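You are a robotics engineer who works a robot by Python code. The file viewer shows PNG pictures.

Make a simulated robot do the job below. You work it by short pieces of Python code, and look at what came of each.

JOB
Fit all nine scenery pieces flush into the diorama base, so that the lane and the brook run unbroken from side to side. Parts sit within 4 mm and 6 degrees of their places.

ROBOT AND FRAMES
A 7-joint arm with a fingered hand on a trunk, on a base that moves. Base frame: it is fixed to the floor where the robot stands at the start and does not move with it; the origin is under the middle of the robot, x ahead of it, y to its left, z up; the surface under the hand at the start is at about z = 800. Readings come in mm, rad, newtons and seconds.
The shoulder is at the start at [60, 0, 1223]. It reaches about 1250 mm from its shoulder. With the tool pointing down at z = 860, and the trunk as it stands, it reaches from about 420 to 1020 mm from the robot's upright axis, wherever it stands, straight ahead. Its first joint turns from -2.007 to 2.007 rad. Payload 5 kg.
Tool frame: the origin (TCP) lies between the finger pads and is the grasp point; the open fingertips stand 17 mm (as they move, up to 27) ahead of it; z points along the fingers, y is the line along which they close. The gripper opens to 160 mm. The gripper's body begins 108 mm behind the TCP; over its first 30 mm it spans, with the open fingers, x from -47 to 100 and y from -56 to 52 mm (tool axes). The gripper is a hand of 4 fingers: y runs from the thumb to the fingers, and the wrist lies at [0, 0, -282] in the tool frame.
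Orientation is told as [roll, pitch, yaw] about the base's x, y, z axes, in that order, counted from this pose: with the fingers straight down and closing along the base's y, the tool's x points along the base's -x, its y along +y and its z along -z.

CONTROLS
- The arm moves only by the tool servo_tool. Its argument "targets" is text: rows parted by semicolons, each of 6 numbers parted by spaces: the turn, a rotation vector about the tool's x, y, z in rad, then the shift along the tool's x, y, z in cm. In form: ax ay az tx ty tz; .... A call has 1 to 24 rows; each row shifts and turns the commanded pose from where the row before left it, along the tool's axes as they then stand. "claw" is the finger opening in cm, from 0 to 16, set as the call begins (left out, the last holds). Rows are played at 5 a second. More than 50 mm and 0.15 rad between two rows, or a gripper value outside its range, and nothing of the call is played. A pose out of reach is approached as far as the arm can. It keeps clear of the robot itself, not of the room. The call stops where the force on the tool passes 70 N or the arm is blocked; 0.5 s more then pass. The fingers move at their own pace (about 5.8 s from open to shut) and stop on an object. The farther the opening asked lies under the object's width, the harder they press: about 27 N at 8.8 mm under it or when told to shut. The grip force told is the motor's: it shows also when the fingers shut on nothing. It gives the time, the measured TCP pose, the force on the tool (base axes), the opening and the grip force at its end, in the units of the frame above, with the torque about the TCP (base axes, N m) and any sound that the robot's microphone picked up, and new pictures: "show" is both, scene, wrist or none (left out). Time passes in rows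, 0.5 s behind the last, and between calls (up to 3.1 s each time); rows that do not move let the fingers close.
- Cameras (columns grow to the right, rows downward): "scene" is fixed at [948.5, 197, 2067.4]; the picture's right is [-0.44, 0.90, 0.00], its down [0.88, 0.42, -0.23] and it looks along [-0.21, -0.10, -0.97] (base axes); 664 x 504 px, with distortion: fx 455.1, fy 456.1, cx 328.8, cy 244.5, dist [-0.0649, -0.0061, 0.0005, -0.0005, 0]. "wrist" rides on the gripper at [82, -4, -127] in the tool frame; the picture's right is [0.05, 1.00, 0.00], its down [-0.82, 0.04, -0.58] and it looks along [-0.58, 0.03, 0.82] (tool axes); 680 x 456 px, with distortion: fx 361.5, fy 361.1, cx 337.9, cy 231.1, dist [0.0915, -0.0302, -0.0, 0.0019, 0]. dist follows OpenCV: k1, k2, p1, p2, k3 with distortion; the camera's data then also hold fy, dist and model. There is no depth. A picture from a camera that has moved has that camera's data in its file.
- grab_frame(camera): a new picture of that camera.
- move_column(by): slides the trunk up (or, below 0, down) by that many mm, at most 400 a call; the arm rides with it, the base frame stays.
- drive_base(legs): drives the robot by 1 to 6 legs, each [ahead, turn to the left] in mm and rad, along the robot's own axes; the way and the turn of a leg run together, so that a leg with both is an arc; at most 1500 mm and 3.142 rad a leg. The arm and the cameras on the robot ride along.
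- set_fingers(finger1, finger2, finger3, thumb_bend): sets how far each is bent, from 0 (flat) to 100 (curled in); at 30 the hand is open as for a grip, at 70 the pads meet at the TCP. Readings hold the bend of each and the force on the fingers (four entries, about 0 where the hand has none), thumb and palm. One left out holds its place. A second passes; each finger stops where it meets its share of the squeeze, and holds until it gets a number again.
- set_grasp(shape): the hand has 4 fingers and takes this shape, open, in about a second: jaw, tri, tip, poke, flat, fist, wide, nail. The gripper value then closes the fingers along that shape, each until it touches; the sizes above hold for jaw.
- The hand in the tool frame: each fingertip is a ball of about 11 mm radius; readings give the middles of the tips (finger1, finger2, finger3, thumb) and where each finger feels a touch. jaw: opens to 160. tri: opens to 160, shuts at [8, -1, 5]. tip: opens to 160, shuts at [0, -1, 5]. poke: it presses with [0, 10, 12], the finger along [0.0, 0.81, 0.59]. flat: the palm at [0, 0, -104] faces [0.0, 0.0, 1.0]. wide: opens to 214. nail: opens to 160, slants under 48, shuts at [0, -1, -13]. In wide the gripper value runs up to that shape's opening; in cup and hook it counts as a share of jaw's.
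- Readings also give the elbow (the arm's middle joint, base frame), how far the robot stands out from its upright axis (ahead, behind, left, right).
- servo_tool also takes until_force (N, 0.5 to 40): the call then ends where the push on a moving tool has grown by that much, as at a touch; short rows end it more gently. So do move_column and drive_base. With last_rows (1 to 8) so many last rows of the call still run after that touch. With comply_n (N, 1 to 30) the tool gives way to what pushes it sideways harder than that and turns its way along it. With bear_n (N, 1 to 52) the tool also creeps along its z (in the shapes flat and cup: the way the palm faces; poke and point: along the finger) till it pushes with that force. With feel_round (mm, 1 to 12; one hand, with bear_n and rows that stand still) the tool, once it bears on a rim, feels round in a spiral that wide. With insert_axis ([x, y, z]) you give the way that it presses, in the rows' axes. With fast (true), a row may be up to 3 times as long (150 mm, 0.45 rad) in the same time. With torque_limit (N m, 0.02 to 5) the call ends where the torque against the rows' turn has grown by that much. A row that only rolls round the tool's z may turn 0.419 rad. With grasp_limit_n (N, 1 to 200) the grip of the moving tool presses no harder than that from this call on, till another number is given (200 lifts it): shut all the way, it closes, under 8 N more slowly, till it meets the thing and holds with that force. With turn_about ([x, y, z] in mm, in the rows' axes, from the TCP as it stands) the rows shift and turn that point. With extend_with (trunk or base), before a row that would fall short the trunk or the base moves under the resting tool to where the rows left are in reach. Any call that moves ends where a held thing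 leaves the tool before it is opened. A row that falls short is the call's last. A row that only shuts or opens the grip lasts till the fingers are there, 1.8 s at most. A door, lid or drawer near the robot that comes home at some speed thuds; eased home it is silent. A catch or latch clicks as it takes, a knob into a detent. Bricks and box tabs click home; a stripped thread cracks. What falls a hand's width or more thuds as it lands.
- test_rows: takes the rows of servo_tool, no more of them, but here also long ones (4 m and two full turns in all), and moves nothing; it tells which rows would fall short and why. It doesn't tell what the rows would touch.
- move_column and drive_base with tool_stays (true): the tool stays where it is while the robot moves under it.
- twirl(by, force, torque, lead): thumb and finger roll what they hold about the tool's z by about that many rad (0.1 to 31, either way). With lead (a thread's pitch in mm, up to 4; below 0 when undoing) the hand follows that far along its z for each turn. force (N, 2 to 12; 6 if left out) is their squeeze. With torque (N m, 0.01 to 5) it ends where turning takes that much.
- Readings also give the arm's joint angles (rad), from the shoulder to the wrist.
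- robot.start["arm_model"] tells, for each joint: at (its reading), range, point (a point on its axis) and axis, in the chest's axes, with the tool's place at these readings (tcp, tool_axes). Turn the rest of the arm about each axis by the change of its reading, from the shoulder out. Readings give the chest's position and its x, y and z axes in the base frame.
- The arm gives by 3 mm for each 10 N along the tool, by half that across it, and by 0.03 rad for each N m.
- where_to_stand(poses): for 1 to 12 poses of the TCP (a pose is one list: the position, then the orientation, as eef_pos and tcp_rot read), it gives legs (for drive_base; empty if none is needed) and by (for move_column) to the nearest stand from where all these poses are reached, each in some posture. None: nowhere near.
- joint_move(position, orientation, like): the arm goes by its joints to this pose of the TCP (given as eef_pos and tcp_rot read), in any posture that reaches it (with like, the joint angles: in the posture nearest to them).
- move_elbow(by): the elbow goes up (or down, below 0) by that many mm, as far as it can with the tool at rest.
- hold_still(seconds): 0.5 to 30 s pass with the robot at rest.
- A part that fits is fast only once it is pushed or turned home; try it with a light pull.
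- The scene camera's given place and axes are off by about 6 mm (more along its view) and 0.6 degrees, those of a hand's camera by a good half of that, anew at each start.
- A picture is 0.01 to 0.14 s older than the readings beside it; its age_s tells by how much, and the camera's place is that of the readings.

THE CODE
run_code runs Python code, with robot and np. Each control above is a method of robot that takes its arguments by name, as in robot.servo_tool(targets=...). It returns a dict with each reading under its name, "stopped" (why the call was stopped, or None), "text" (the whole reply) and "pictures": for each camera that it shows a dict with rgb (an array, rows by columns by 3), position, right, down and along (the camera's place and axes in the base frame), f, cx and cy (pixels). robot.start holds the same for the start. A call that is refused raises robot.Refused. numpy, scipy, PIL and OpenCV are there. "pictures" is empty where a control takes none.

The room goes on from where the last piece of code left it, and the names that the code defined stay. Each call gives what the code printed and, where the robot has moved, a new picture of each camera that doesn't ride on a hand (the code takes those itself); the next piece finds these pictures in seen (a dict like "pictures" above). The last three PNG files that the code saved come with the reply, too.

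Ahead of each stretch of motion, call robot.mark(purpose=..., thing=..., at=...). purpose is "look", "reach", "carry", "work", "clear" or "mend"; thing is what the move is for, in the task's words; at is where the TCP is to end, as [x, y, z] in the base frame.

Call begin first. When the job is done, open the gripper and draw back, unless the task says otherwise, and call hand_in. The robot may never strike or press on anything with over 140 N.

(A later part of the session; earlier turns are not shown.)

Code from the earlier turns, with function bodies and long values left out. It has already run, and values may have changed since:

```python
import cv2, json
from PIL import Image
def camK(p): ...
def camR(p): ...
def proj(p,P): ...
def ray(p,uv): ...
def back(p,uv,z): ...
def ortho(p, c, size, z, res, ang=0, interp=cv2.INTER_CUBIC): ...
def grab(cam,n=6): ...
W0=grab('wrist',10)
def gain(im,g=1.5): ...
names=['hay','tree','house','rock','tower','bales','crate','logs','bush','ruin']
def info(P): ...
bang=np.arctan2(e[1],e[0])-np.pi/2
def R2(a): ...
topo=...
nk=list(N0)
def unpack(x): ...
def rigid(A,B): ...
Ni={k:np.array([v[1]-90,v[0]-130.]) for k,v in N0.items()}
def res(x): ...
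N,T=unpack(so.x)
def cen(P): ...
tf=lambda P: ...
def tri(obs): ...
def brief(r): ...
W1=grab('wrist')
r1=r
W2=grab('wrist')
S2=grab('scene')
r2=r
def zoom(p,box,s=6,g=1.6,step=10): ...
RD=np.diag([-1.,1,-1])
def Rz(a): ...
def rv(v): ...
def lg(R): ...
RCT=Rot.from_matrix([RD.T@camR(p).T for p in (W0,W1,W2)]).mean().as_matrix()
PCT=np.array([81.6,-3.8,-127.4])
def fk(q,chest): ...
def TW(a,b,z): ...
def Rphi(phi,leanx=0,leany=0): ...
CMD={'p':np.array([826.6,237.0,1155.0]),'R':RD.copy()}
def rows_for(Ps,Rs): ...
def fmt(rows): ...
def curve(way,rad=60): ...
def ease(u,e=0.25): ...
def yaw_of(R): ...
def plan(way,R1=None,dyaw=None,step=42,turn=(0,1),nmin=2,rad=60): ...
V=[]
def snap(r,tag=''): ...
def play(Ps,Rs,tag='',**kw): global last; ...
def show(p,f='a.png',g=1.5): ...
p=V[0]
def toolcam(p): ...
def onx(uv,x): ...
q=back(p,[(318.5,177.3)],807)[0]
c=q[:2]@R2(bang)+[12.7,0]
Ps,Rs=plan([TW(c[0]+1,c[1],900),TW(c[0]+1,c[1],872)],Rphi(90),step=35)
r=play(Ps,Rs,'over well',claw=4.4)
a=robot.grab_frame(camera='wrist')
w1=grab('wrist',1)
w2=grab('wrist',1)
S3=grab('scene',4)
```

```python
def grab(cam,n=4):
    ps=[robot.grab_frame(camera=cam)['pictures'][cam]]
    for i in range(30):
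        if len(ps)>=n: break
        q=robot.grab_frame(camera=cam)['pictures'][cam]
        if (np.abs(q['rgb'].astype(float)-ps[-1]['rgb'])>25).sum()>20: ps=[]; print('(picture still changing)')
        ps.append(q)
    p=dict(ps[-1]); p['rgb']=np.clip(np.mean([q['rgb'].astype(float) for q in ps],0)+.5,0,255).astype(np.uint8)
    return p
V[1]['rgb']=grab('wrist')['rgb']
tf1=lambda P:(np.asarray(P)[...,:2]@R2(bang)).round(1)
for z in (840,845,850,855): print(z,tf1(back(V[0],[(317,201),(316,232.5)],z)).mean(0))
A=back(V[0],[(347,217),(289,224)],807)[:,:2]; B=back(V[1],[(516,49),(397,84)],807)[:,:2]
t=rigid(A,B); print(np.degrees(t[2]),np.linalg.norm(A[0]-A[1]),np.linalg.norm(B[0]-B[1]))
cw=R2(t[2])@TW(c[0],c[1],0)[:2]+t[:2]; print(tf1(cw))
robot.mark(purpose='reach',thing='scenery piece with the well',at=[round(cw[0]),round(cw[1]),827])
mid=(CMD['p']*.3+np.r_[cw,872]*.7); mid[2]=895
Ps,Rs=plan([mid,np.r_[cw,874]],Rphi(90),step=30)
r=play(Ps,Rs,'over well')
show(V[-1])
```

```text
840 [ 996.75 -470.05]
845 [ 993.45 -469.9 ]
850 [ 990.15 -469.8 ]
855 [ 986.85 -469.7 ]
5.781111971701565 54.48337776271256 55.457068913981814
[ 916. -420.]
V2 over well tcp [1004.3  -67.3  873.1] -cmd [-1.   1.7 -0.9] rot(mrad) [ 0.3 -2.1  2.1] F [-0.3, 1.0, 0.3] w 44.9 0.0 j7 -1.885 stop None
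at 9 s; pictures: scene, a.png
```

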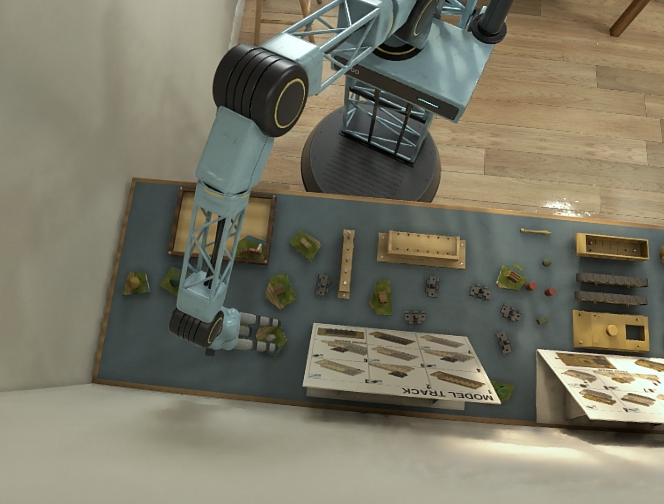

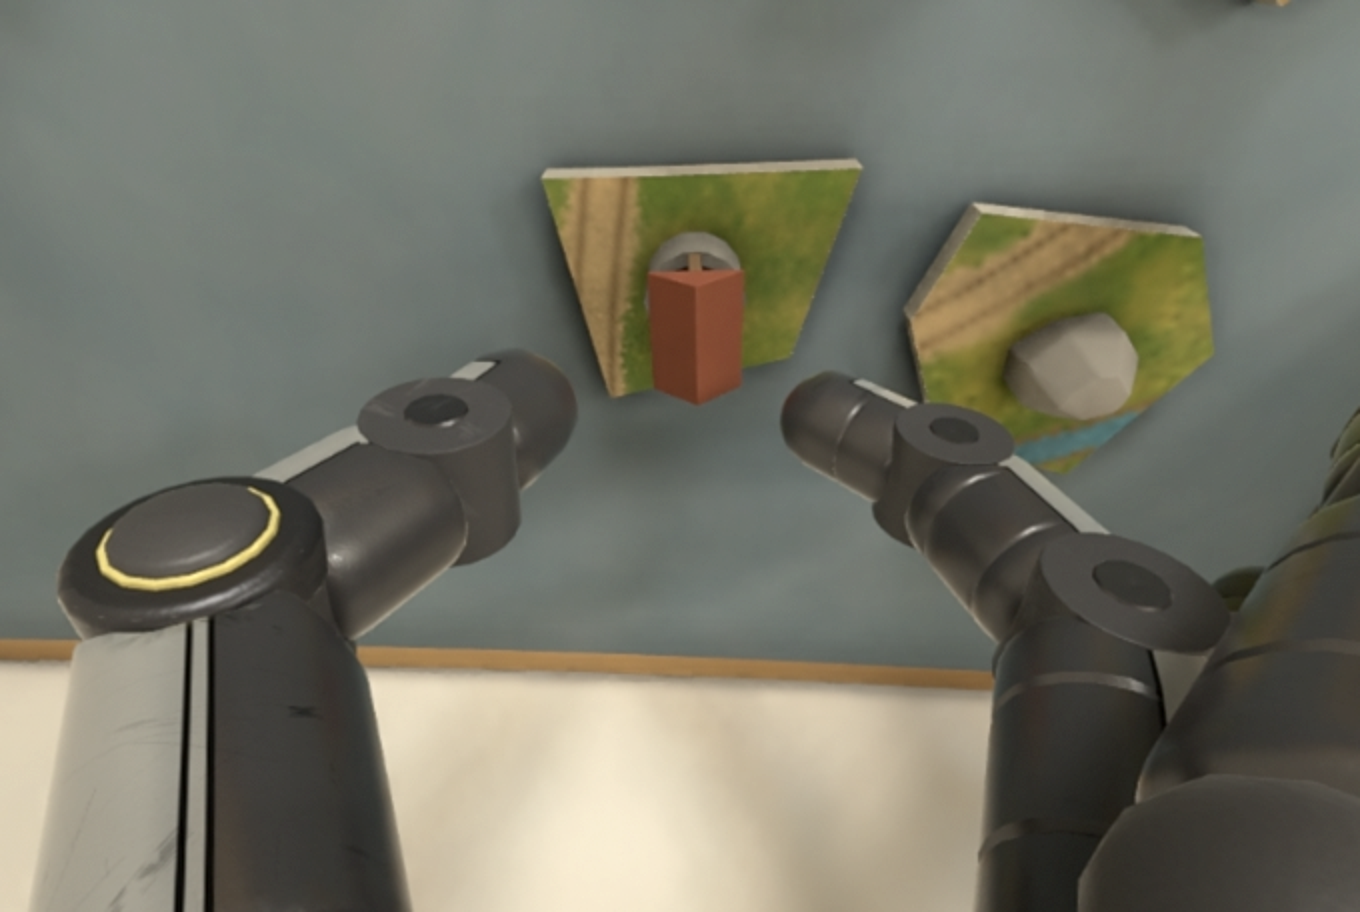

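```python
from scipy.ndimage import map_coordinates, gaussian_filter1d
from scipy.sparse import lil_matrix
VW={'W0':W0,'W1':W1,'W2':W2}
for p_,r_ in ((W0,robot.start),(W1,r1),(W2,r2)):
    p_['Rt']=camR(p_).T@RCT.T; p_['pt']=(p_['position']-p_['Rt']@PCT+np.array(r_['eef_pos']))/2; p_['r']=r_
def view(k): return VW[k] if isinstance(k,str) else V[k]
PAR={}; PRI={}
def addp(k,v,s,mu=None):
    PAR[k]=np.atleast_1d(np.array(v,float)); PRI[k]=(PAR[k].copy() if mu is None else np.array(mu,float),np.ones(len(PAR[k]))*s)
addp('mount',np.zeros(6),np.array([3,3,3,.006,.006,.006])); addp('intr',[0,0,0],np.array([.002,.002,.002]))
addp('zt',[808],5); addp('th',[9.5],2); addp('ins',[0.6],1); addp('half',[90,130],2)
for k in nk:
    if k not in('TL','TR','BL','BR'): addp('n'+k,N[k],2)
def node(k,P):
    h=P['half']
    if k in('TL','TR','BL','BR'): return np.sign(Ni[k])*h
    v=P['n'+k].copy()
    if abs(Ni[k][0])==90: v[0]=np.sign(Ni[k][0])*h[0]
    if abs(Ni[k][1])==130: v[1]=np.sign(Ni[k][1])*h[1]
    return v
def inset(Q,d):
    E=np.roll(Q,-1,0)-Q; E/=np.linalg.norm(E,axis=1)[:,None]; n=np.c_[E[:,1],-E[:,0]]; m=np.roll(n,1,0)
    return Q+d*(n+m)/(1+(n*m).sum(1))[:,None]
SQ=np.array([[-1,-1],[-1,1],[1,1],[1,-1.]])
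def shape(pc,P=PAR):
    if pc=='fin': return SQ*P['fin']
    if pc=='fout': return SQ*(P['fin']+P['fw'])
    return inset(np.array([node(n,P) for n in topo[pc]]),P['ins'][0])
def shape_deps(pc):
    if pc in('fin','fout'): return ['fin','fw']
    return ['half','ins']+['n'+n for n in topo[pc] if 'n'+n in PAR]
def toolpose(v,P=PAR):
    p=view(v); d=P.get(('v',v),np.zeros(6)); return p['pt']+d[:3],rv(d[3:])@p['Rt']
def campose(v,P=PAR):
    t,R=toolpose(v,P); m=P['mount']; return t+R@(PCT+m[:3]),R@rv(m[3:])@RCT
def cam(v):
    q=dict(view(v)); c,R=campose(v); q['position']=c; q['right'],q['down'],q['along']=R.T
    i=PAR['intr']; q['cx']+=i[1]*q['f']; q['cy']+=i[2]*q['f']; q['f']*=1+i[0]; q['fy']*=1+i[0]; return q
# instance: (piece, kind, id); kind t = on table, b = in base, h = in hand (pose in the tool frame), f = frame
def ipose(ins,v=None,P=PAR):
    pc,kind,_=ins
    if kind=='f':
        x=P['base']; return np.r_[x[:2],P['zb'] if pc=='ruin' else P['zr']],Rz(x[2])
    x=P[ins]
    if kind=='t': return np.r_[x[:2],P['zt']],Rz(x[2])
    if kind=='b':
        b=P['base']; return np.r_[b[:2]+R2(b[2])@x[:2],P['zb']],Rz(x[2]+b[2])
    t,R=toolpose(v,P); Q=RD@rv([x[3],x[4],0])@Rz(x[5]); return t+R@(x[:3]-Q@np.r_[CEN[pc],0]),R@Q
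def ideps(ins):
    pc,kind,_=ins
    return {'f':['base','zb','zr'],'t':[ins,'zt'],'b':[ins,'base','zb'],'h':[ins]}[kind]
CEN={k:cen(np.array([N[n] for n in topo[k]])) for k in topo}
def verts(ins,v=None,P=PAR,lev=0):
    t,R=ipose(ins,v,P); S=shape(ins[0],P); return np.c_[S,np.full(len(S),-lev*P['th'][0])]@R.T+t
OBS={}  # (view, instance) -> list of (edge, level, two points normalised, sigma px)
def obsres(key,P):
    v,ins=key; c,R=campose(v,P); i=P['intr']; out=[]; Z={}
    for e,lev,q,s in OBS[key]:
        if lev not in Z: Z[lev]=(verts(ins,v,P,lev)-c)@R
        X=Z[lev]; l=np.cross(X[e],X[(e+1)%len(X)]); l/=np.hypot(l[0],l[1])
        out.append((((q-i[1:])/(1+i[0]))@l[:2]+l[2])*361/s)
    return np.concatenate(out) if out else np.zeros(0)
EXTRA=[]
def solve(free=None,keys=None,it=6,verbose=False):
    keys=[k for k in (OBS if keys is None else keys) if OBS[k]]
    blocks=[((lambda P,k=k:obsres(k,P)),['mount','intr','th',('v',k[0])]+ideps(k[1])+shape_deps(k[1][0])) for k in keys]+EXTRA
    used=set(d for f,ds in blocks for d in ds)
    free=[k for k in (PAR if free is None else free) if k in used]; off={};n=0
    for k in free: off[k]=n; n+=len(PAR[k])
    for _ in range(it):
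        H=np.zeros((n,n)); g=np.zeros(n)
        for k in free:
            mu,s=PRI[k]; ii=np.arange(off[k],off[k]+len(s)); H[ii,ii]+=1/s**2; g[ii]+=(PAR[k]-mu)/s**2
        for f,ds in blocks:
            ds=[d for d in dict.fromkeys(ds) if d in off]
            if not ds: continue
            r0=f(PAR); J=[];ii=[]
            for d in ds:
                for j in range(len(PAR[d])):
                    PAR[d][j]+=1e-6; J.append((f(PAR)-r0)/1e-6); PAR[d][j]-=1e-6; ii.append(off[d]+j)
            J=np.array(J).T; w=1/np.sqrt(1+(r0/2)**2) if _<it-3 else 1/(1+(r0/2.5)**2)
            H[np.ix_(ii,ii)]+=J.T@(J*w[:,None]); g[ii]+=J.T@(w*r0)
        dx=-np.linalg.solve(H,g)
        for k in free: PAR[k]+=dx[off[k]:off[k]+len(PAR[k])]
    sd=np.sqrt(np.diag(np.linalg.inv(H)))
    if verbose:
        for k in keys: r_=obsres(k,PAR); print(k,len(r_)//2,'rms %.1f max %.1f'%(np.sqrt(np.mean(r_**2)),np.abs(r_).max()))
    return {k:sd[off[k]:off[k]+len(PAR[k])] for k in free}
def handmask(v):
    p=view(v)
    if 'mask' in p: return p['mask']
    tc=toolcam(p); m=np.zeros(p['rgb'].shape[:2],np.uint8); ft=np.array(p['r']['fingertips'])
    for i,t in enumerate(ft):
        s=1 if i<3 else -1; y=abs(t[1])
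        dip=[t[0],s*np.interp(y,[15,35,90,125],[36,50 if i<3 else 44,83,105]),np.interp(y,[15,35,90,125],[-12,-16,-20,-33])]
        pip=[t[0],s*np.interp(y,[15,35,90,125],[57,62,70,78]),-58]
        ch=[(t,13.5),(dip,18),(pip,21),([t[0],s*45,-110],18)]
        for (a,ra),(b,rb) in zip(ch[:-1],ch[1:]):
            for u in np.linspace(0,1,8):
                X=np.array(a)*(1-u)+np.array(b)*u; rr=ra*(1-u)+rb*u
                uv=proj(tc,X+rr*SPH); uv=uv[uv[:,0]>-999]
                if len(uv)>3: cv2.fillConvexPoly(m,cv2.convexHull(uv.astype(np.int32)),1)
    p['mask']=m; return m
SPH=np.random.RandomState(0).randn(150,3); SPH/=np.linalg.norm(SPH,axis=1)[:,None]
# handles: centre (a,b), radius, height
HND={'crate':(-64.4,-81,18,24),'tower':(-56,8,18,44),'bales':(-63,89,20,22),'house':(-3,102.7,19,43),'logs':(9,40,21,24),'rock':(3,-35,16,30),'hay':(-10,-102,17,40),'tree':(57,-90,17,48),'bush':(65,-5,18,30),'ruin':(68,95,36,48)}
def occl(v,inss):
    m=handmask(v).copy(); c=cam(v); a=np.linspace(0,6.28,24)
    for ins in inss:
        if ins[0] not in HND: continue
        h=HND[ins[0]]; t,R=ipose(ins,v)
        X=np.concatenate([np.c_[h[0]+h[2]*np.cos(a),h[1]+h[2]*np.sin(a),a*0+z] for z in (0,h[3])])
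        if ins[0]=='ruin': X=np.array([[x,y,z] for x,y in((72,55),(82,55),(80,122),(48,124),(48,112)) for z in(0,h[3])])
        uv=proj(c,X@R.T+t); uv=uv[uv[:,0]>-999]
        if len(uv)>3: cv2.fillConvexPoly(m,cv2.convexHull(uv.astype(np.int32)),1)
    return m
def find_edge(v,A,B,inside,mask,w,mode,minlen=10):
    c=cam(v); p=view(v); u=np.linspace(0,1,400); uv=proj(c,A+(B-A)*u[:,None])
    ok=(uv[:,0]>3)&(uv[:,0]<676)&(uv[:,1]>3)&(uv[:,1]<452); L=np.linalg.norm(B-A); ok&=(u*L>1.5)&((1-u)*L>1.5)
    if ok.sum()<5: return None
    tg=np.gradient(uv,axis=0); s=np.cumsum(np.linalg.norm(tg,axis=1)*ok)
    ok[ok]=mask[uv[ok,1].astype(int),uv[ok,0].astype(int)]==0
    idx=np.where(ok)[0]
    if len(idx)<3: return None
    idx=idx[np.unique(s[idx].astype(int),return_index=True)[1]]
    if len(idx)<minlen: return None
    n=np.c_[tg[idx,1],-tg[idx,0]]; n/=np.linalg.norm(n,axis=1)[:,None]
    Xm=A+(B-A)*u[idx[len(idx)//2]]
    if (proj(c,Xm+inside)-proj(c,Xm))@n[len(idx)//2]>0: n=-n
    uv=uv[idx]; t=(s[idx]-s[idx[0]])/(s[idx[-1]]-s[idx[0]]); o=np.arange(-w-3,w+3.01,.25)
    X=uv[:,None]+n[:,None]*o[None,:,None]
    I=np.stack([map_coordinates(p['rgb'][...,k].astype(float),[X[...,1],X[...,0]],order=1,mode='nearest') for k in range(3)],-1)
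    G=gaussian_filter1d(I,2,axis=1,order=1)*4
    G=np.linalg.norm(G,axis=-1) if mode is None else np.maximum(G@np.array(mode,float),0)
    Gs=np.sqrt(G); cand=np.arange(-w,w+.01,.5); best=(-1,0,0); ar=np.arange(len(t))
    for a in cand:
        for b in cand:
            if abs(a-b)>max(1.5,.12*len(t)): continue
            sc=Gs[ar,np.round((a+(b-a)*t-o[0])*4).astype(int)].mean()
            if sc>best[0]: best=(sc,a,b)
    k0=np.round((best[1]+(best[2]-best[1])*t-o[0])*4).astype(int); win=k0[:,None]+np.arange(-4,5)
    kk=win[ar,G[ar[:,None],win].argmax(1)]; g0,g1,g2=G[ar,kk-1],G[ar,kk],G[ar,kk+1]
    good=(g1>=g0)&(g1>=g2)&(g1>3); d=o[kk]+.25*.5*(g0-g2)/np.minimum(g0-2*g1+g2,-1e-6)*good
    if good.sum()<max(minlen*.7,.4*len(t)): return None
    q=cv2.undistortPointsIter((uv+n*d[:,None])[good].reshape(-1,1,2),camK(p),p['dist'],None,None,(3,50,1e-10)).reshape(-1,2)
    w0=np.minimum(g1[good],20); wt=w0.copy()
    for _ in range(5):
        m=(q*wt[:,None]).sum(0)/wt.sum(); e=np.linalg.svd((q-m)*np.sqrt(wt)[:,None],full_matrices=False)[2]; rr=(q-m)@e[1]*361; wt=w0/(1+(rr/.35)**2)
    sdv=np.sqrt((((q-m)@e[0])**2*wt).sum()/wt.sum())*1.5
    return np.array([m-e[0]*sdv,m+e[0]*sdv]),np.hypot(.2,3*np.median(np.abs(rr))*1.5/np.sqrt(good.sum()/2))
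def measure(v,ins,w=3,others=(),skip=(),extra_mask=None):
    if ('v',v) not in PAR: addp(('v',v),np.zeros(6),np.array([.4]*3+[.0012]*3))
    X=verts(ins,v); Xb=verts(ins,v,lev=1); c=cam(v); m=occl(v,[ins]+list(others)); out=[]
    if extra_mask is not None: m=m|extra_mask
    for e in range(len(X)):
        if e in skip: continue
        A,B=X[e],X[(e+1)%len(X)]; d=(B-A)/np.linalg.norm(B-A); up=X[e]-Xb[e]; nin=np.cross(d,up/np.linalg.norm(up)); M=(A+B)/2
        ray_=M-c['position']; l=np.cross(ray_,d); l/=np.linalg.norm(l); px=abs(l@up)/(ray_@c['along'])*361*np.sign(ray_@nin)
        f=find_edge(v,A,B,nin,m,w,None if px<0.3 else (0,-.6,1.3) if px<3 else (0.1,-.1,1))
        if f is not None: out.append((e,0,f[0],f[1]*(2 if -1<px<3 else 1)))
    OBS[(v,ins)]=out
def overlay(v,inss,box=None,s=2,g=1.5):
    c=cam(v); p=view(v); box=box or (0,0,680,456); im=zoom(p,box,s,g,20 if s>2 else 50)
    T_=lambda uv:np.round((uv-box[:2])*s*16).astype(np.int32)
    for ins in inss:
        X=verts(ins,v)
        for e in range(len(X)):
            uv=proj(c,X[e]+(X[(e+1)%len(X)]-X[e])*np.linspace(0,1,41)[:,None])
            for a,b in zip(uv[:-1:2],uv[1::2]):
                if a[0]>-999 and b[0]>-999: cv2.line(im,tuple(T_(a).tolist()),tuple(T_(b).tolist()),(255,0,255),1,cv2.LINE_AA,4)
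        for e,lev,q,sg in OBS.get((v,ins),[]):
            for uv in proj(p,p['position']+100*np.c_[q,[1,1]]@camR(p)): cv2.circle(im,tuple(T_(uv).tolist()),40,(0,255,255),1,cv2.LINE_AA,4)
    return im
def init_t(ins,v,uv,idx=None):
    S=shape(ins[0]); S=S if idx is None else S[idx]
    addp(ins,rigid(S,back(cam(v),uv,PAR['zt'][0])[:,:2]),np.array([100,100,1]))
def track(v,ins,ws=(8,3,2),**kw):
    for w in ws:
        measure(v,ins,w,**kw); solve([ins],[(v,ins)],it=5)
def track_keep(v,ins,ws=(8,3,2),**kw):
    x=PAR[ins].copy(); z=PAR['zt'].copy()
    for w in ws:
        measure(v,ins,w,**kw)
        if OBS[(v,ins)]: solve([ins,'zt'],[(v,ins)],it=5)
    PAR[ins]=x; PAR['zt']=z
for k in names[:-1]: addp((k,'t',0),T[k]+[-5,1,0],np.array([100,100,1]))
H1=('house','t',1); init_t(H1,2,[(271,89.5),(431,84),(396,178),(306,198)])
init_t(('house','t',0),0,[(274.5,159),(371,166),(347,218),(289,224)])
todo=[(2,H1),(0,('house','t',0))]+[(v,('rock','t',0)) for v in('W0','W1','W2',0,2)]+[(v,('tower','t',0)) for v in('W0','W1','W2')]+[('W0',('bales','t',0)),('W0',('crate','t',0))]
for v,ins in todo: track_keep(v,ins)
sd=solve(it=8,verbose=True)
def rep(ks):
    for k in ks: print(k,PAR[k].round(4),'+-',sd[k].round(4))
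rep(['mount','intr','zt','ins','half'])
Image.fromarray(overlay(2,[H1,('rock','t',0)],(250,60,630,260),4)).save('a.png')
Image.fromarray(overlay('W0',[(k,'t',0) for k in('rock','tower','bales','crate')],(70,0,400,270),4)).save('b.png')
```

```text
(2, ('house', 't', 1)) 3 rms 0.1 max 0.1
(0, ('house', 't', 0)) 3 rms 0.1 max 0.2
('W0', ('rock', 't', 0)) 6 rms 1.7 max 5.8
('W1', ('rock', 't', 0)) 6 rms 0.8 max 1.9
('W2', ('rock', 't', 0)) 6 rms 0.5 max 1.0
(0, ('rock', 't', 0)) 6 rms 0.4 max 0.8
(2, ('rock', 't', 0)) 5 rms 0.3 max 0.6
('W0', ('tower', 't', 0)) 5 rms 0.9 max 2.5
('W1', ('tower', 't', 0)) 5 rms 0.3 max 0.6
('W2', ('tower', 't', 0)) 5 rms 0.3 max 0.6
('W0', ('bales', 't', 0)) 5 rms 0.4 max 1.0
('W0', ('crate', 't', 0)) 5 rms 0.2 max 0.4
mount [-0.3776  0.33    0.6683  0.001   0.0012 -0.0067] +- [2.7161e+00 2.6694e+00 2.5860e+00 1.8000e-03 2.7000e-03 2.8000e-03]
intr [-0.0009 -0.0014 -0.0007] +- [0.0019 0.0019 0.0019]
zt [809.3569] +- [2.6728]
ins [0.7536] +- [0.3133]
half [ 90.3005 130.1416] +- [0.9214 0.9325]
at 9 s; pictures: a.png, b.png
```

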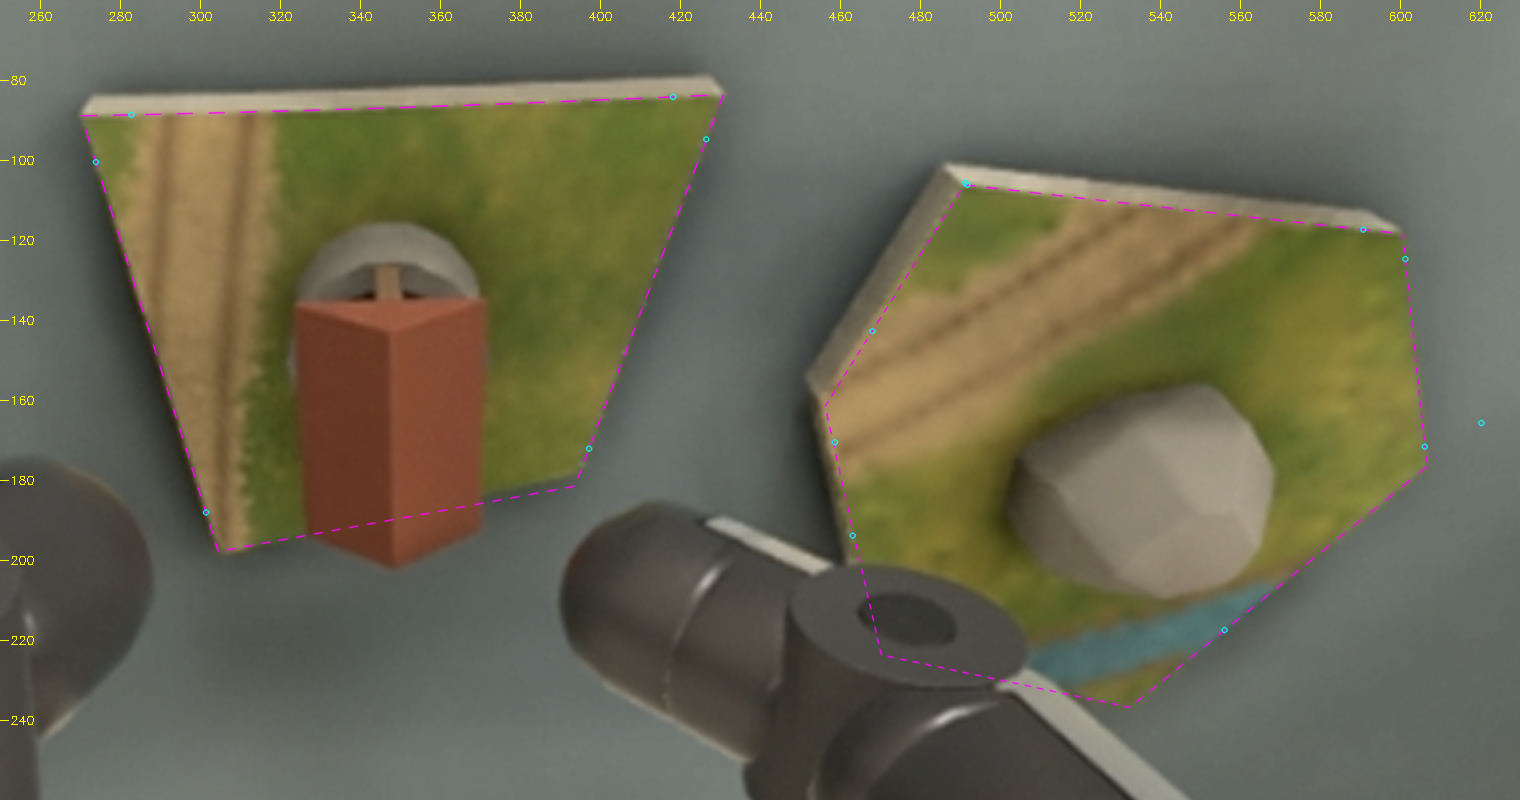

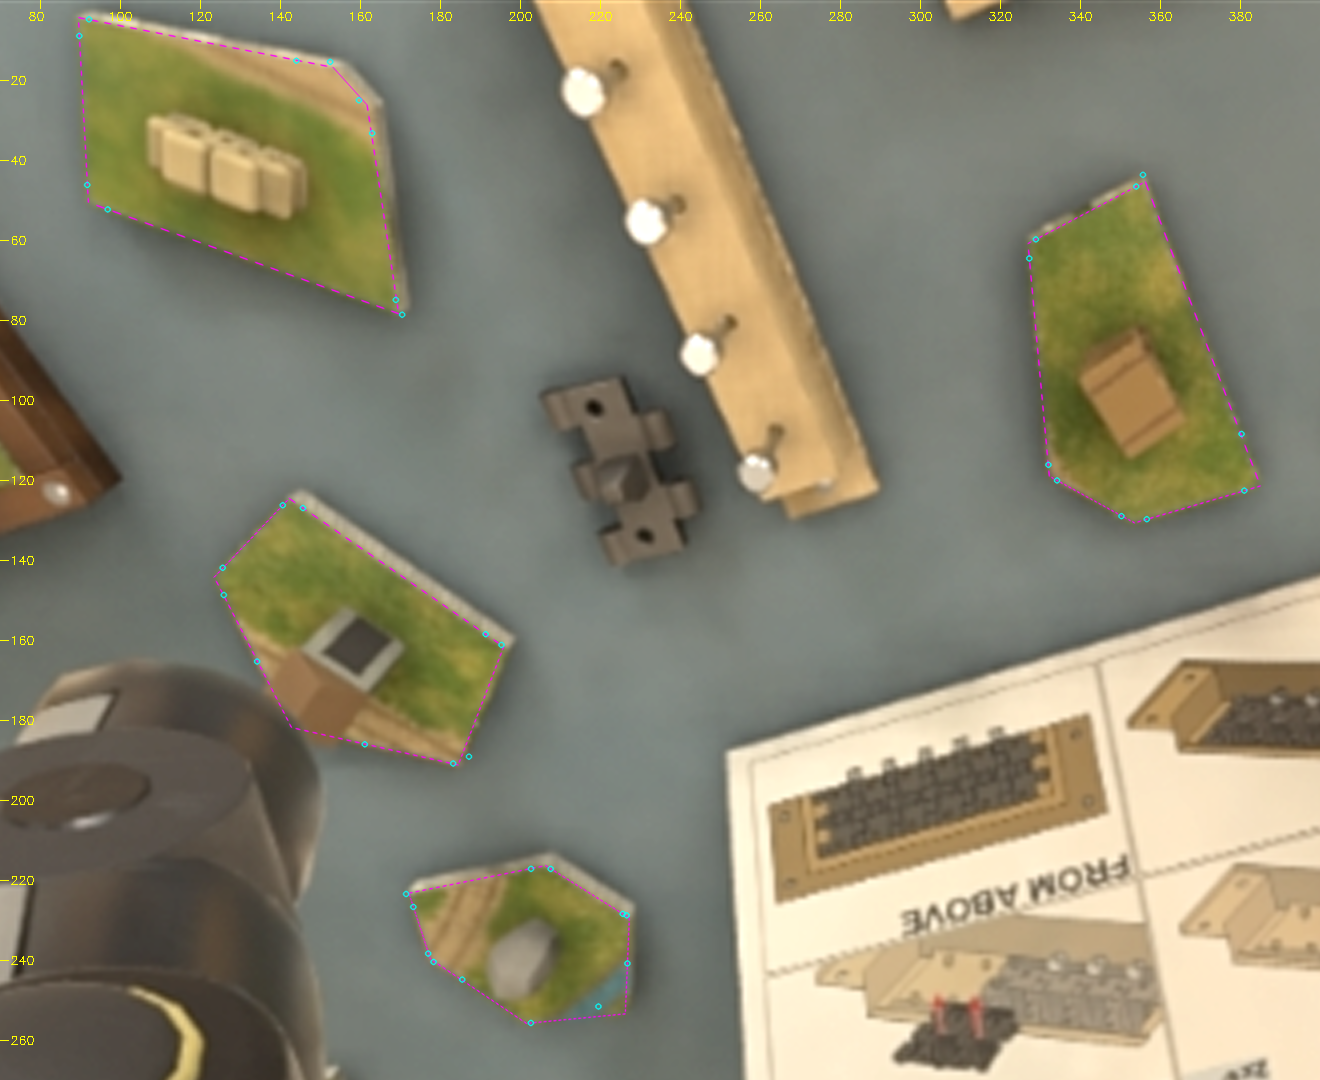

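```python
def hbox(a,b,ha,hb,h,rot=0): return np.array([np.r_[np.array([a,b])+R2(np.radians(rot))@(s*[ha,hb]),z] for s in SQ for z in (0,h)])
def hcyl(a,b,prof):
    t=np.linspace(0,6.28,24); return np.concatenate([np.c_[a+r_*np.cos(t),b+r_*np.sin(t),t*0+z] for r_,z in prof])
HM={k:hcyl(h[0],h[1],[(h[2],0),(h[2],h[3])]) for k,h in HND.items()}
HM['ruin']=np.array([[x,y,z] for x,y in((72,55),(82,55),(80,122),(48,124),(48,112)) for z in(0,48)],float)
HM['house']=hbox(-3,102.7,14.5,17,42)
def occl(v,inss):
    m=handmask(v).copy(); c=cam(v)
    for ins in inss:
        if ins[0] not in HM: continue
        t,R=ipose(ins,v); uv=proj(c,HM[ins[0]]@R.T+t); uv=uv[uv[:,0]>-999]
        if len(uv)>3: cv2.fillConvexPoly(m,cv2.convexHull(uv.astype(np.int32)),1)
    return m
def tipfit(v,i,c0,r0,angs):
    p=view(v); g=p['rgb'].astype(float); c0=np.array(c0,float); P=[]
    for a in np.radians(np.linspace(*angs,25)):
        o=np.arange(r0-5,r0+5,.2); X=c0+o[:,None]*[np.cos(a),np.sin(a)]
        I=map_coordinates(g[...,1],[X[:,1],X[:,0]],order=1); P.append(X[gaussian_filter1d(I,3,order=1).argmax()])
    d=ray(toolcam(p),P)@RCT; d/=np.linalg.norm(d,axis=1)[:,None]
    ax=np.linalg.lstsq(d,np.ones(len(d)),rcond=None)[0]; ca=1/np.linalg.norm(ax); ax*=ca
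    t=np.array(p['r']['fingertips'][i]); D=np.linalg.norm(t-PCT)
    print(v,i,'radius',(D*np.sqrt(1-ca*ca)).round(2),'off',(PCT+RCT@ax*D-t).round(2),'rms px',(361*np.std(np.arccos(d@ax))).round(2))
    def f(P,t=t,ax=ax):
        m=P['mount']; X=(t-PCT-m[:3])@(rv(m[3:])@RCT); i_=P['intr']; return (X[:2]-X[2]*(ax[:2]/ax[2]-i_[1:])/(1+i_[0]))/.5
    return (f,['mount','intr'])
EXTRA=[tipfit(2,1,(415,210),25,(140,270)),tipfit(2,3,(258,204),30,(-90,30)),tipfit(0,1,(422,210),25,(140,270)),tipfit(0,3,(249,203),30,(-90,30)),tipfit(1,1,(415,210),25,(140,270)),tipfit(1,3,(258,204),30,(-90,30))]
for v,ins in todo: measure(v,ins,3 if ins[0]=='house' else 1.5)
sd=solve(it=7,verbose=True); rep(['mount','intr','zt','ins','half'])
def local(v,ins,uv,h=0):
    t,R=ipose(ins,v); c=cam(v); d=ray(c,uv)@R; o=(c['position']-t)@R; return o+d*((h-o[2])/d[:,2])[:,None]
print(local(2,H1,[(348,115.3),(335,119),(362,119)]).round(1),local(2,H1,[(321.5,151),(372.5,150),(348,125.5)],16).round(1))
print(local(0,('house','t',0),[(318.5,177.3)]).round(1),CEN['house'],cen(shape('house')))
def tril(obs):
    A=np.zeros((3,3));b=np.zeros(3)
    for v,ins,uv in obs:
        t,R=ipose(ins,v); c=cam(v); d=(ray(c,uv)@R)[0]; o=(c['position']-t)@R; d/=np.linalg.norm(d); M=np.eye(3)-np.outer(d,d); A+=M; b+=M@o
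    return np.linalg.solve(A,b).round(1)
H0=('house','t',0); K0=('rock','t',0)
print('ridge',tril([(2,H1,(347.5,143)),(0,H0,(317,201))]),tril([(2,H1,(348.5,202)),(0,H0,(316,232.5))]),'rim',tril([(2,H1,(348,125.5)),(0,H0,(318.3,186.3))]))
print('rock top',tril([(2,K0,(541,209)),(0,K0,(539,151.5))]),tril([(2,K0,(546,197)),(0,K0,(541,142)),('W0',K0,(198,248))]))
for lev in (0,1): print(proj(cam(2),verts(H1,2,lev=lev)).round(1))
```

```text
2 1 radius 10.36 off [ 0.21  0.92 -0.13] rms px 0.36
2 3 radius 12.59 off [0.21 0.78 0.31] rms px 0.51
0 1 radius 10.1 off [0.81 0.64 0.31] rms px 0.37
0 3 radius 10.91 off [0.99 3.36 1.44] rms px 1.7
1 1 radius 10.07 off [0.35 0.68 0.03] rms px 0.35
1 3 radius 12.66 off [0.31 0.7  0.35] rms px 0.44
(2, ('house', 't', 1)) 4 rms 0.1 max 0.1
(0, ('house', 't', 0)) 4 rms 0.1 max 0.3
('W0', ('rock', 't', 0)) 6 rms 0.9 max 2.7
('W1', ('rock', 't', 0)) 6 rms 0.9 max 2.3
('W2', ('rock', 't', 0)) 6 rms 0.5 max 1.0
(0, ('rock', 't', 0)) 6 rms 0.4 max 0.7
(2, ('rock', 't', 0)) 5 rms 0.3 max 0.7
('W0', ('tower', 't', 0)) 5 rms 0.6 max 1.7
('W1', ('tower', 't', 0)) 5 rms 0.4 max 0.8
('W2', ('tower', 't', 0)) 5 rms 0.4 max 1.0
('W0', ('bales', 't', 0)) 5 rms 0.8 max 2.2
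('W0', ('crate', 't', 0)) 5 rms 0.2 max 0.5
mount [-4.2700e-01 -1.5999e+00 -4.2960e-01  1.1000e-03  6.0000e-04 -7.8000e-03] +- [0.6439 0.3577 0.8665 0.0017 0.0025 0.0021]
intr [-0.0009 -0.0013 -0.0007] +- [0.0019 0.0019 0.0019]
zt [810.4869] +- [0.9724]
ins [0.6196] +- [0.29]
half [ 90.0106 129.6833] +- [0.8885 0.8808]
[[ -2.5 115.1   0. ]
 [ -9.4 113.4   0. ]
 [  4.8 113.    0. ]] [[-16.4 102.7  16. ]
 [  9.5 102.5  16. ]
 [ -2.8 115.4  16. ]]
[[ -4.  115.1   0. ]] [ -2.91114845 102.74792282] [ -3.32593214 102.23501832]
ridge [ -3.6 117.2  42.5] [-3.2 86.9 40.7] rim [ -3.2 115.9  17.4]
rock top [  7.9 -39.5  24.9] [  2.6 -36.4  25.1]
[[270.2  88.9]
 [430.8  83.5]
 [394.8 178.2]
 [304.6 198.4]]
[[273.   84. ]
 [427.1  78.8]
 [392.8 171. ]
 [305.8 190.8]]
at 9 s; pictures: none, as the robot has not moved
```

```python
EXTRA.pop(3)
CMD['p']=CMD['p']+[0.1,1.6,-1.0]
def wpt(ins,loc,v=None):
    t,R=ipose(ins,v); return R@np.array(loc,float)+t
PINCH=np.array([0,-1.,5])
g=wpt(H1,[-3.3,102.3,13.3]); Rg=CMD['R']; tgt=g-Rg@PINCH; print(tgt,CMD['p'],tf1(wpt(K0,[3,-35,0])-tgt))
Ps,Rs=plan([np.r_[tgt[:2],855],tgt],step=16)
r=play(Ps,Rs,'at well',until_force=8)
if not r['stopped']:
    r=play([tgt]*2,[Rg]*2,'grip well',claw=0,grasp_limit_n=14); print(r['text'])
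show(V[-1])
```

```text
[995.63646046 -66.22098821 828.78689108] [1005.4297173   -67.41774203  873.        ] [ 16.5 102.6]
V3 at well tcp [995.8 -67.1 828.8] -cmd [ 0.1 -0.9  0. ] rot(mrad) [-1.7  1.5  1.6] F [0.8, 0.1, -1.1] w 44.9 0.1 j7 -1.874 stop None
(picture still changing)
(picture still changing)
(picture still changing)
(picture still changing)
(picture still changing)
(picture still changing)
(picture still changing)
(picture still changing)
(picture still changing)
(picture still changing)
(picture still changing)
(picture still changing)
(picture still changing)
(picture still changing)
V4 grip well tcp [995.6 -67.2 829.2] -cmd [-0.  -1.   0.4] rot(mrad) [-1.2  0.5  1.3] F [-0.2, -0.5, -0.1] w 22.7 13.9 j7 -1.874 stop None
clock: 12.9
eef_pos: [995.0, -67.5, 829.6]
tcp_rot: [0.0, 0.001, 0.363]
force: [-0.2, -0.5, -0.1]
mean force: [-0.08, 0.03, 0.04]
ft_torque: [0.02, 0.0, 0.02]
grip_width: 22.7
finger_force: 13.9
shape: tip
bend: [18.0, 65.0, 17.0, 65.0]
finger forces: [0.0, 11.6, 0.3, 0.0, 11.6, 0.1]
fingertips: [[29.9, 106.0, -1.1], [0.0, 21.1, 5.9], [-30.1, 106.7, -2.0], [0.9, -22.7, 4.4]]
touch: [-, [1.4, 13.0, 6.4], -, [-1.1, -13.0, 3.5]]
joint angles: [0.183, 1.094, 0.173, 1.302, -0.223, 0.763, -1.874]
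elbow: [645.7, -77.3, 1416.1]
joints allow a turn about the tool's z of: [5.585, -1.571]
trunk travel left (down, up): [-578.0, 412.0]
robot x, y, heading: [128.7, 0.1, -0.002]
stands out: [923.0, 310.0, 350.0, 350.0]
chest position: [129.0, 0.1, 1223.4]
chest axes: [[1.0, 0.0, -0.0002], [0.0, 1.0, 0.0], [0.0002, 0.0, 1.0]]
at 13 s; pictures: scene, a.png
```

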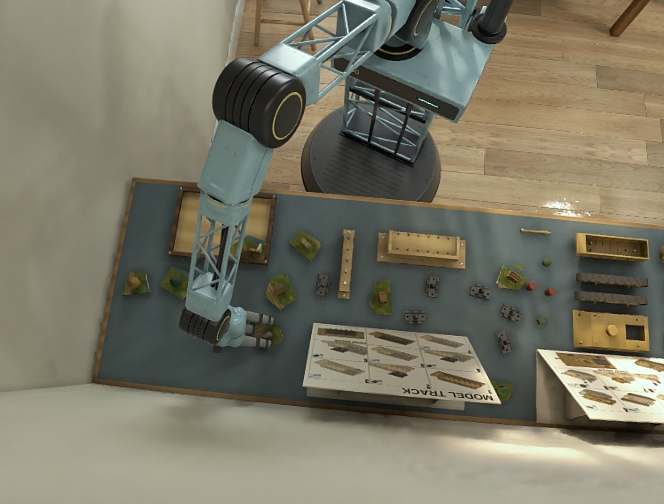

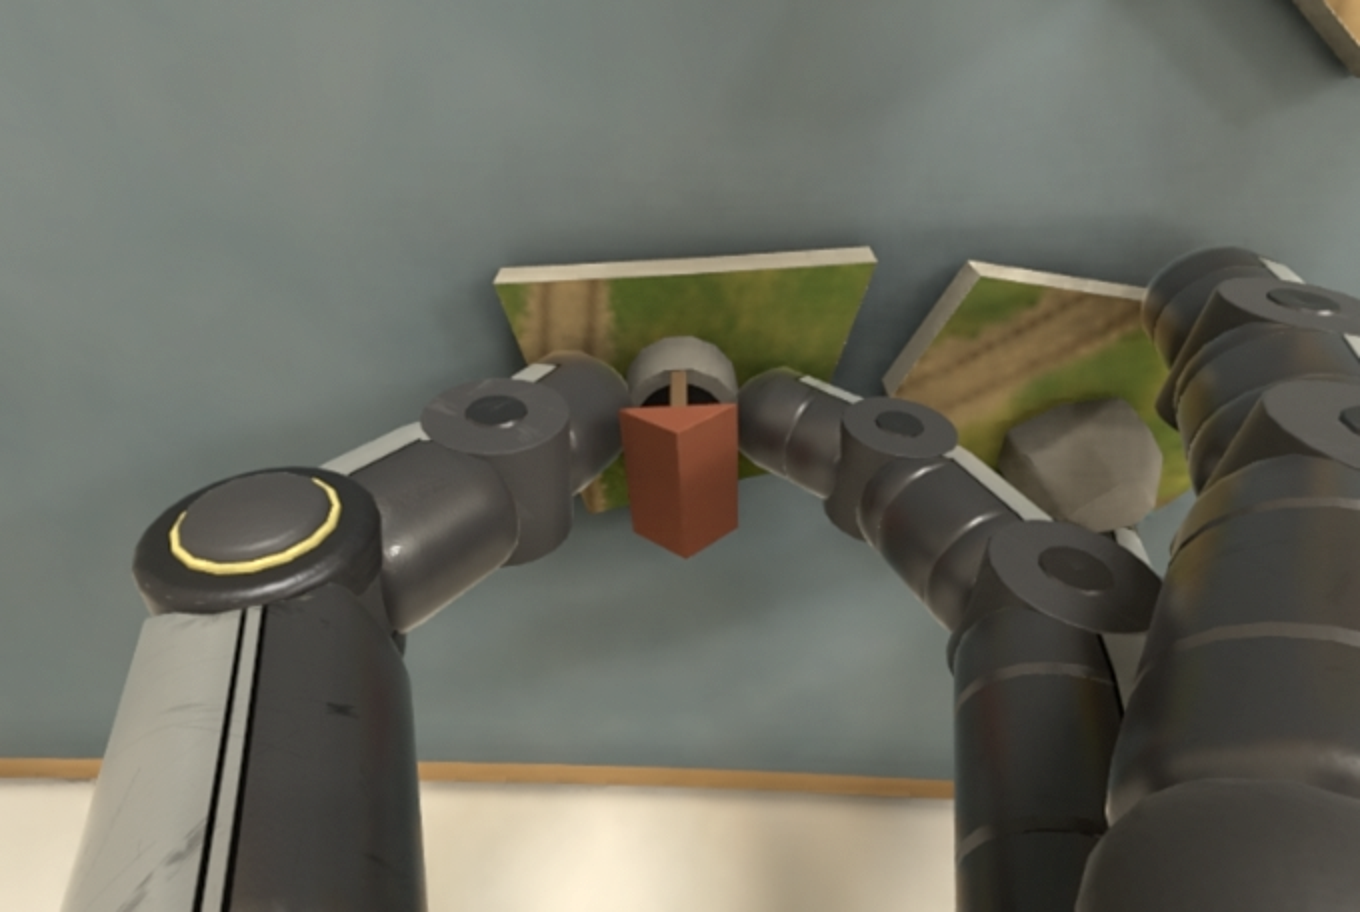

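```python
p=V[4]; print('finger1 now',onx((603,153),30))
def init_h(ins,src,v):
    t,R=ipose(src,v); tp_,Rt=toolpose(v); Q=RD.T@Rt.T@R; yaw=np.arctan2(Q[1,0]-Q[0,1],Q[0,0]+Q[1,1]); tl=lg(Q@Rz(-yaw))
    x=np.r_[Rt.T@(t+R@np.r_[CEN[ins[0]],0]-tp_),tl[:2],yaw]; addp(ins,x,np.array([3,3,1.,.03,.05,.1]))
for v in (3,4): measure(v,K0,3)
measure(3,H1,3); sd=solve(it=5)
HH=('house','h',4); init_h(HH,H1,4); print(PAR[HH].round(3)); track(4,HH,(6,3,2)); print(PAR[HH].round(3),obsres((4,K0),PAR).round(1))
w=grab('wrist',2)
Image.fromarray(np.vstack([overlay(3,[H1,K0],(200,100,680,300),3),overlay(4,[HH,K0],(200,100,680,300),3)])).save('a.png'); show(w,'b.png')
```

```text
finger1 now [30.  96.3  2.5]
[-1.8500e-01 -3.0400e-01  1.9208e+01  1.0000e-03 -1.0000e-03  1.6590e+00]
[-2.6000e-01  8.6400e-01  1.8748e+01  3.0000e-03 -4.0000e-03  1.6890e+00] []
(picture still changing)
(picture still changing)
at 13 s; pictures: a.png, b.png
```

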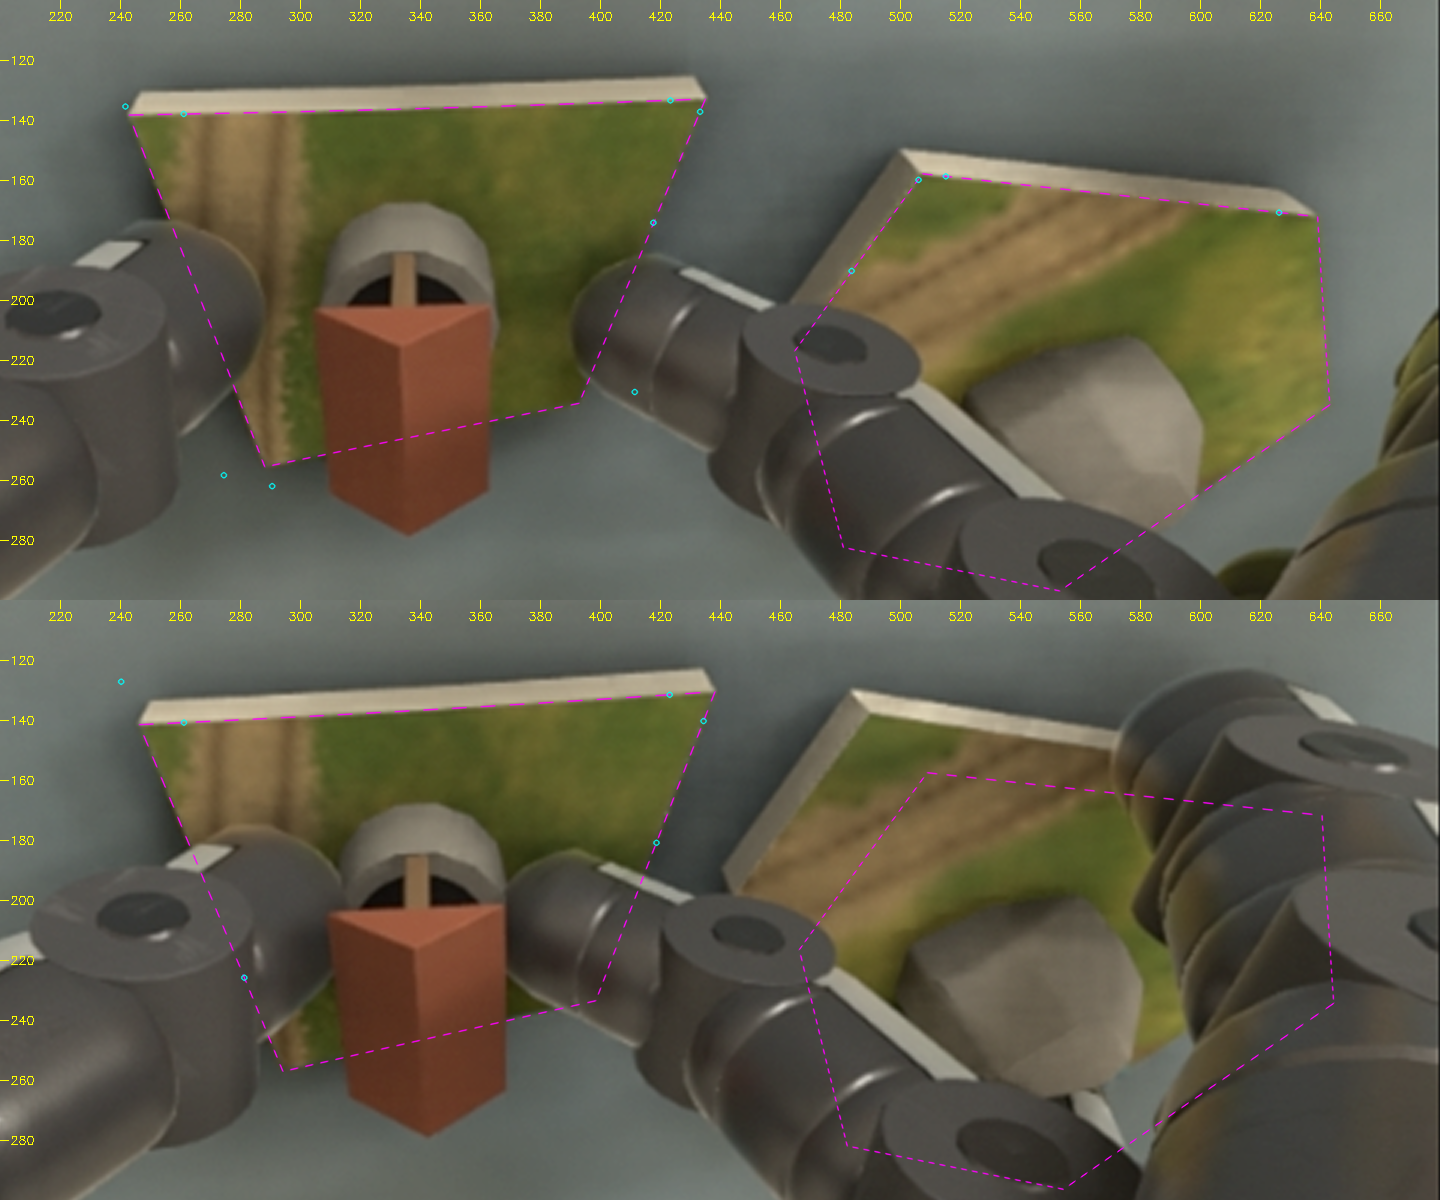

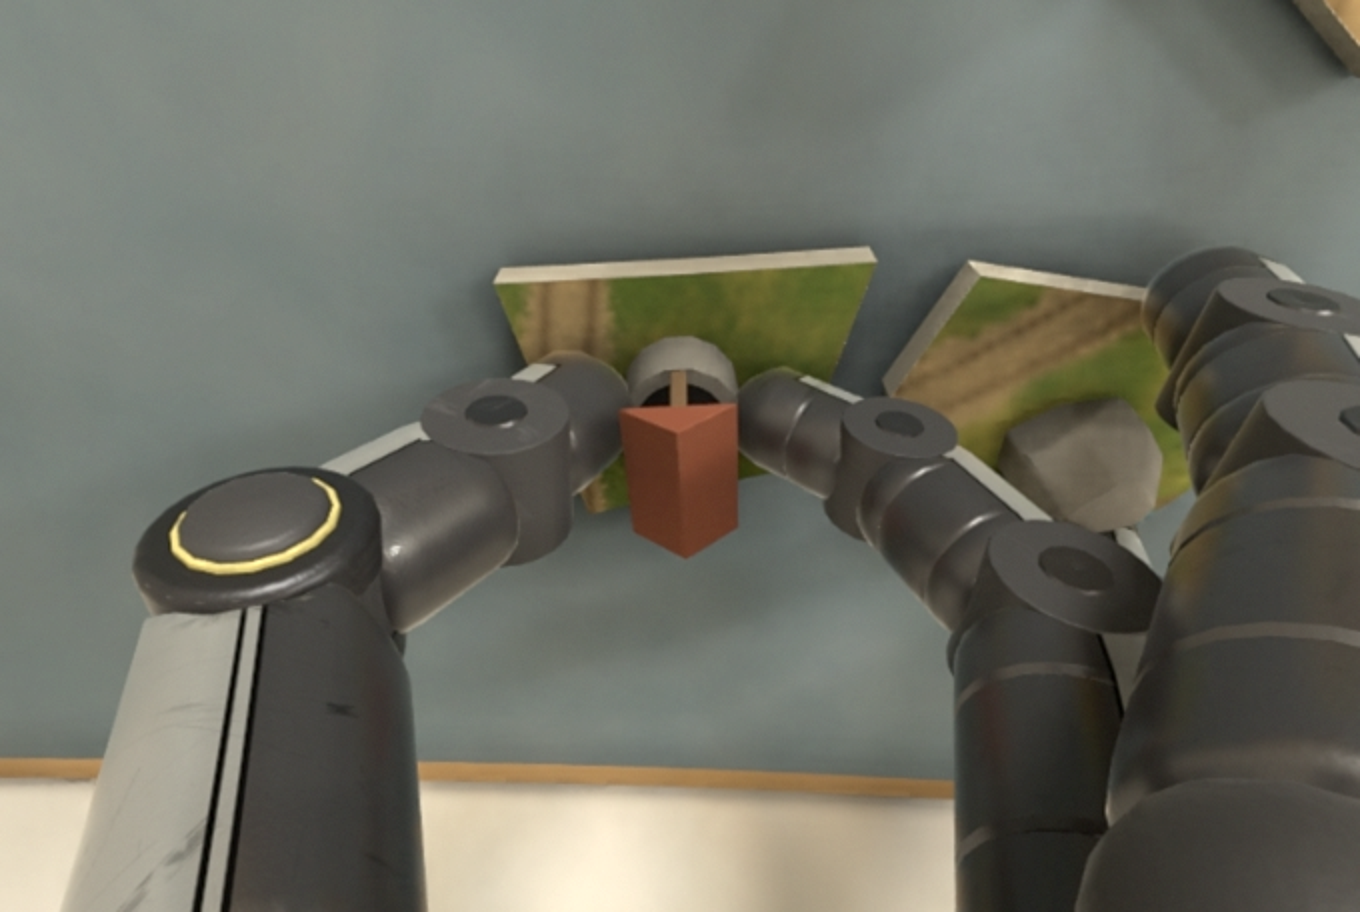

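```python
robot.mark(purpose='carry',thing='scenery piece with the well',at=[717,-139,838])
r=robot.set_fingers(finger1=0,finger3=0); print(r['text']); last=r
p=snap(r,'idle fingers out'); show(p)
```

```text
clock: 14.3
eef_pos: [995.0, -67.7, 829.6]
tcp_rot: [-0.001, 0.001, 0.363]
force: [0.1, 0.3, 0.3]
mean force: [-0.04, 0.22, -0.25]
ft_torque: [-0.02, -0.02, 0.0]
grip_width: 127.8
finger_force: 11.5
shape: fingers
bend: [9.0, 65.0, 10.0, 65.0]
finger forces: [0.0, 11.6, 0.0, 0.1, 11.5, 0.0]
fingertips: [[29.2, 115.7, -7.4], [0.0, 21.1, 5.9], [-29.6, 115.5, -7.2], [0.9, -22.7, 4.4]]
touch: [-, [0.9, 12.9, 5.9], -, [-0.8, -13.2, 4.5]]
joint angles: [0.183, 1.094, 0.171, 1.302, -0.223, 0.763, -1.874]
elbow: [645.7, -77.3, 1416.1]
trunk travel left (down, up): [-578.0, 412.0]
robot x, y, heading: [128.7, 0.1, -0.002]
stands out: [922.0, 310.0, 350.0, 350.0]
chest position: [129.0, 0.1, 1223.4]
chest axes: [[1.0, -0.0001, -0.0002], [0.0001, 1.0, 0.0], [0.0002, 0.0, 1.0]]
V5 idle fingers out tcp [995.5 -67.3 829.2] -cmd [-0.1 -1.1  0.4] rot(mrad) [-1.5  0.6  1.5] F [0.1, 0.3, 0.3] w 127.8 11.5 j7 -1.874 stop None
at 14 s; pictures: scene, a.png
```

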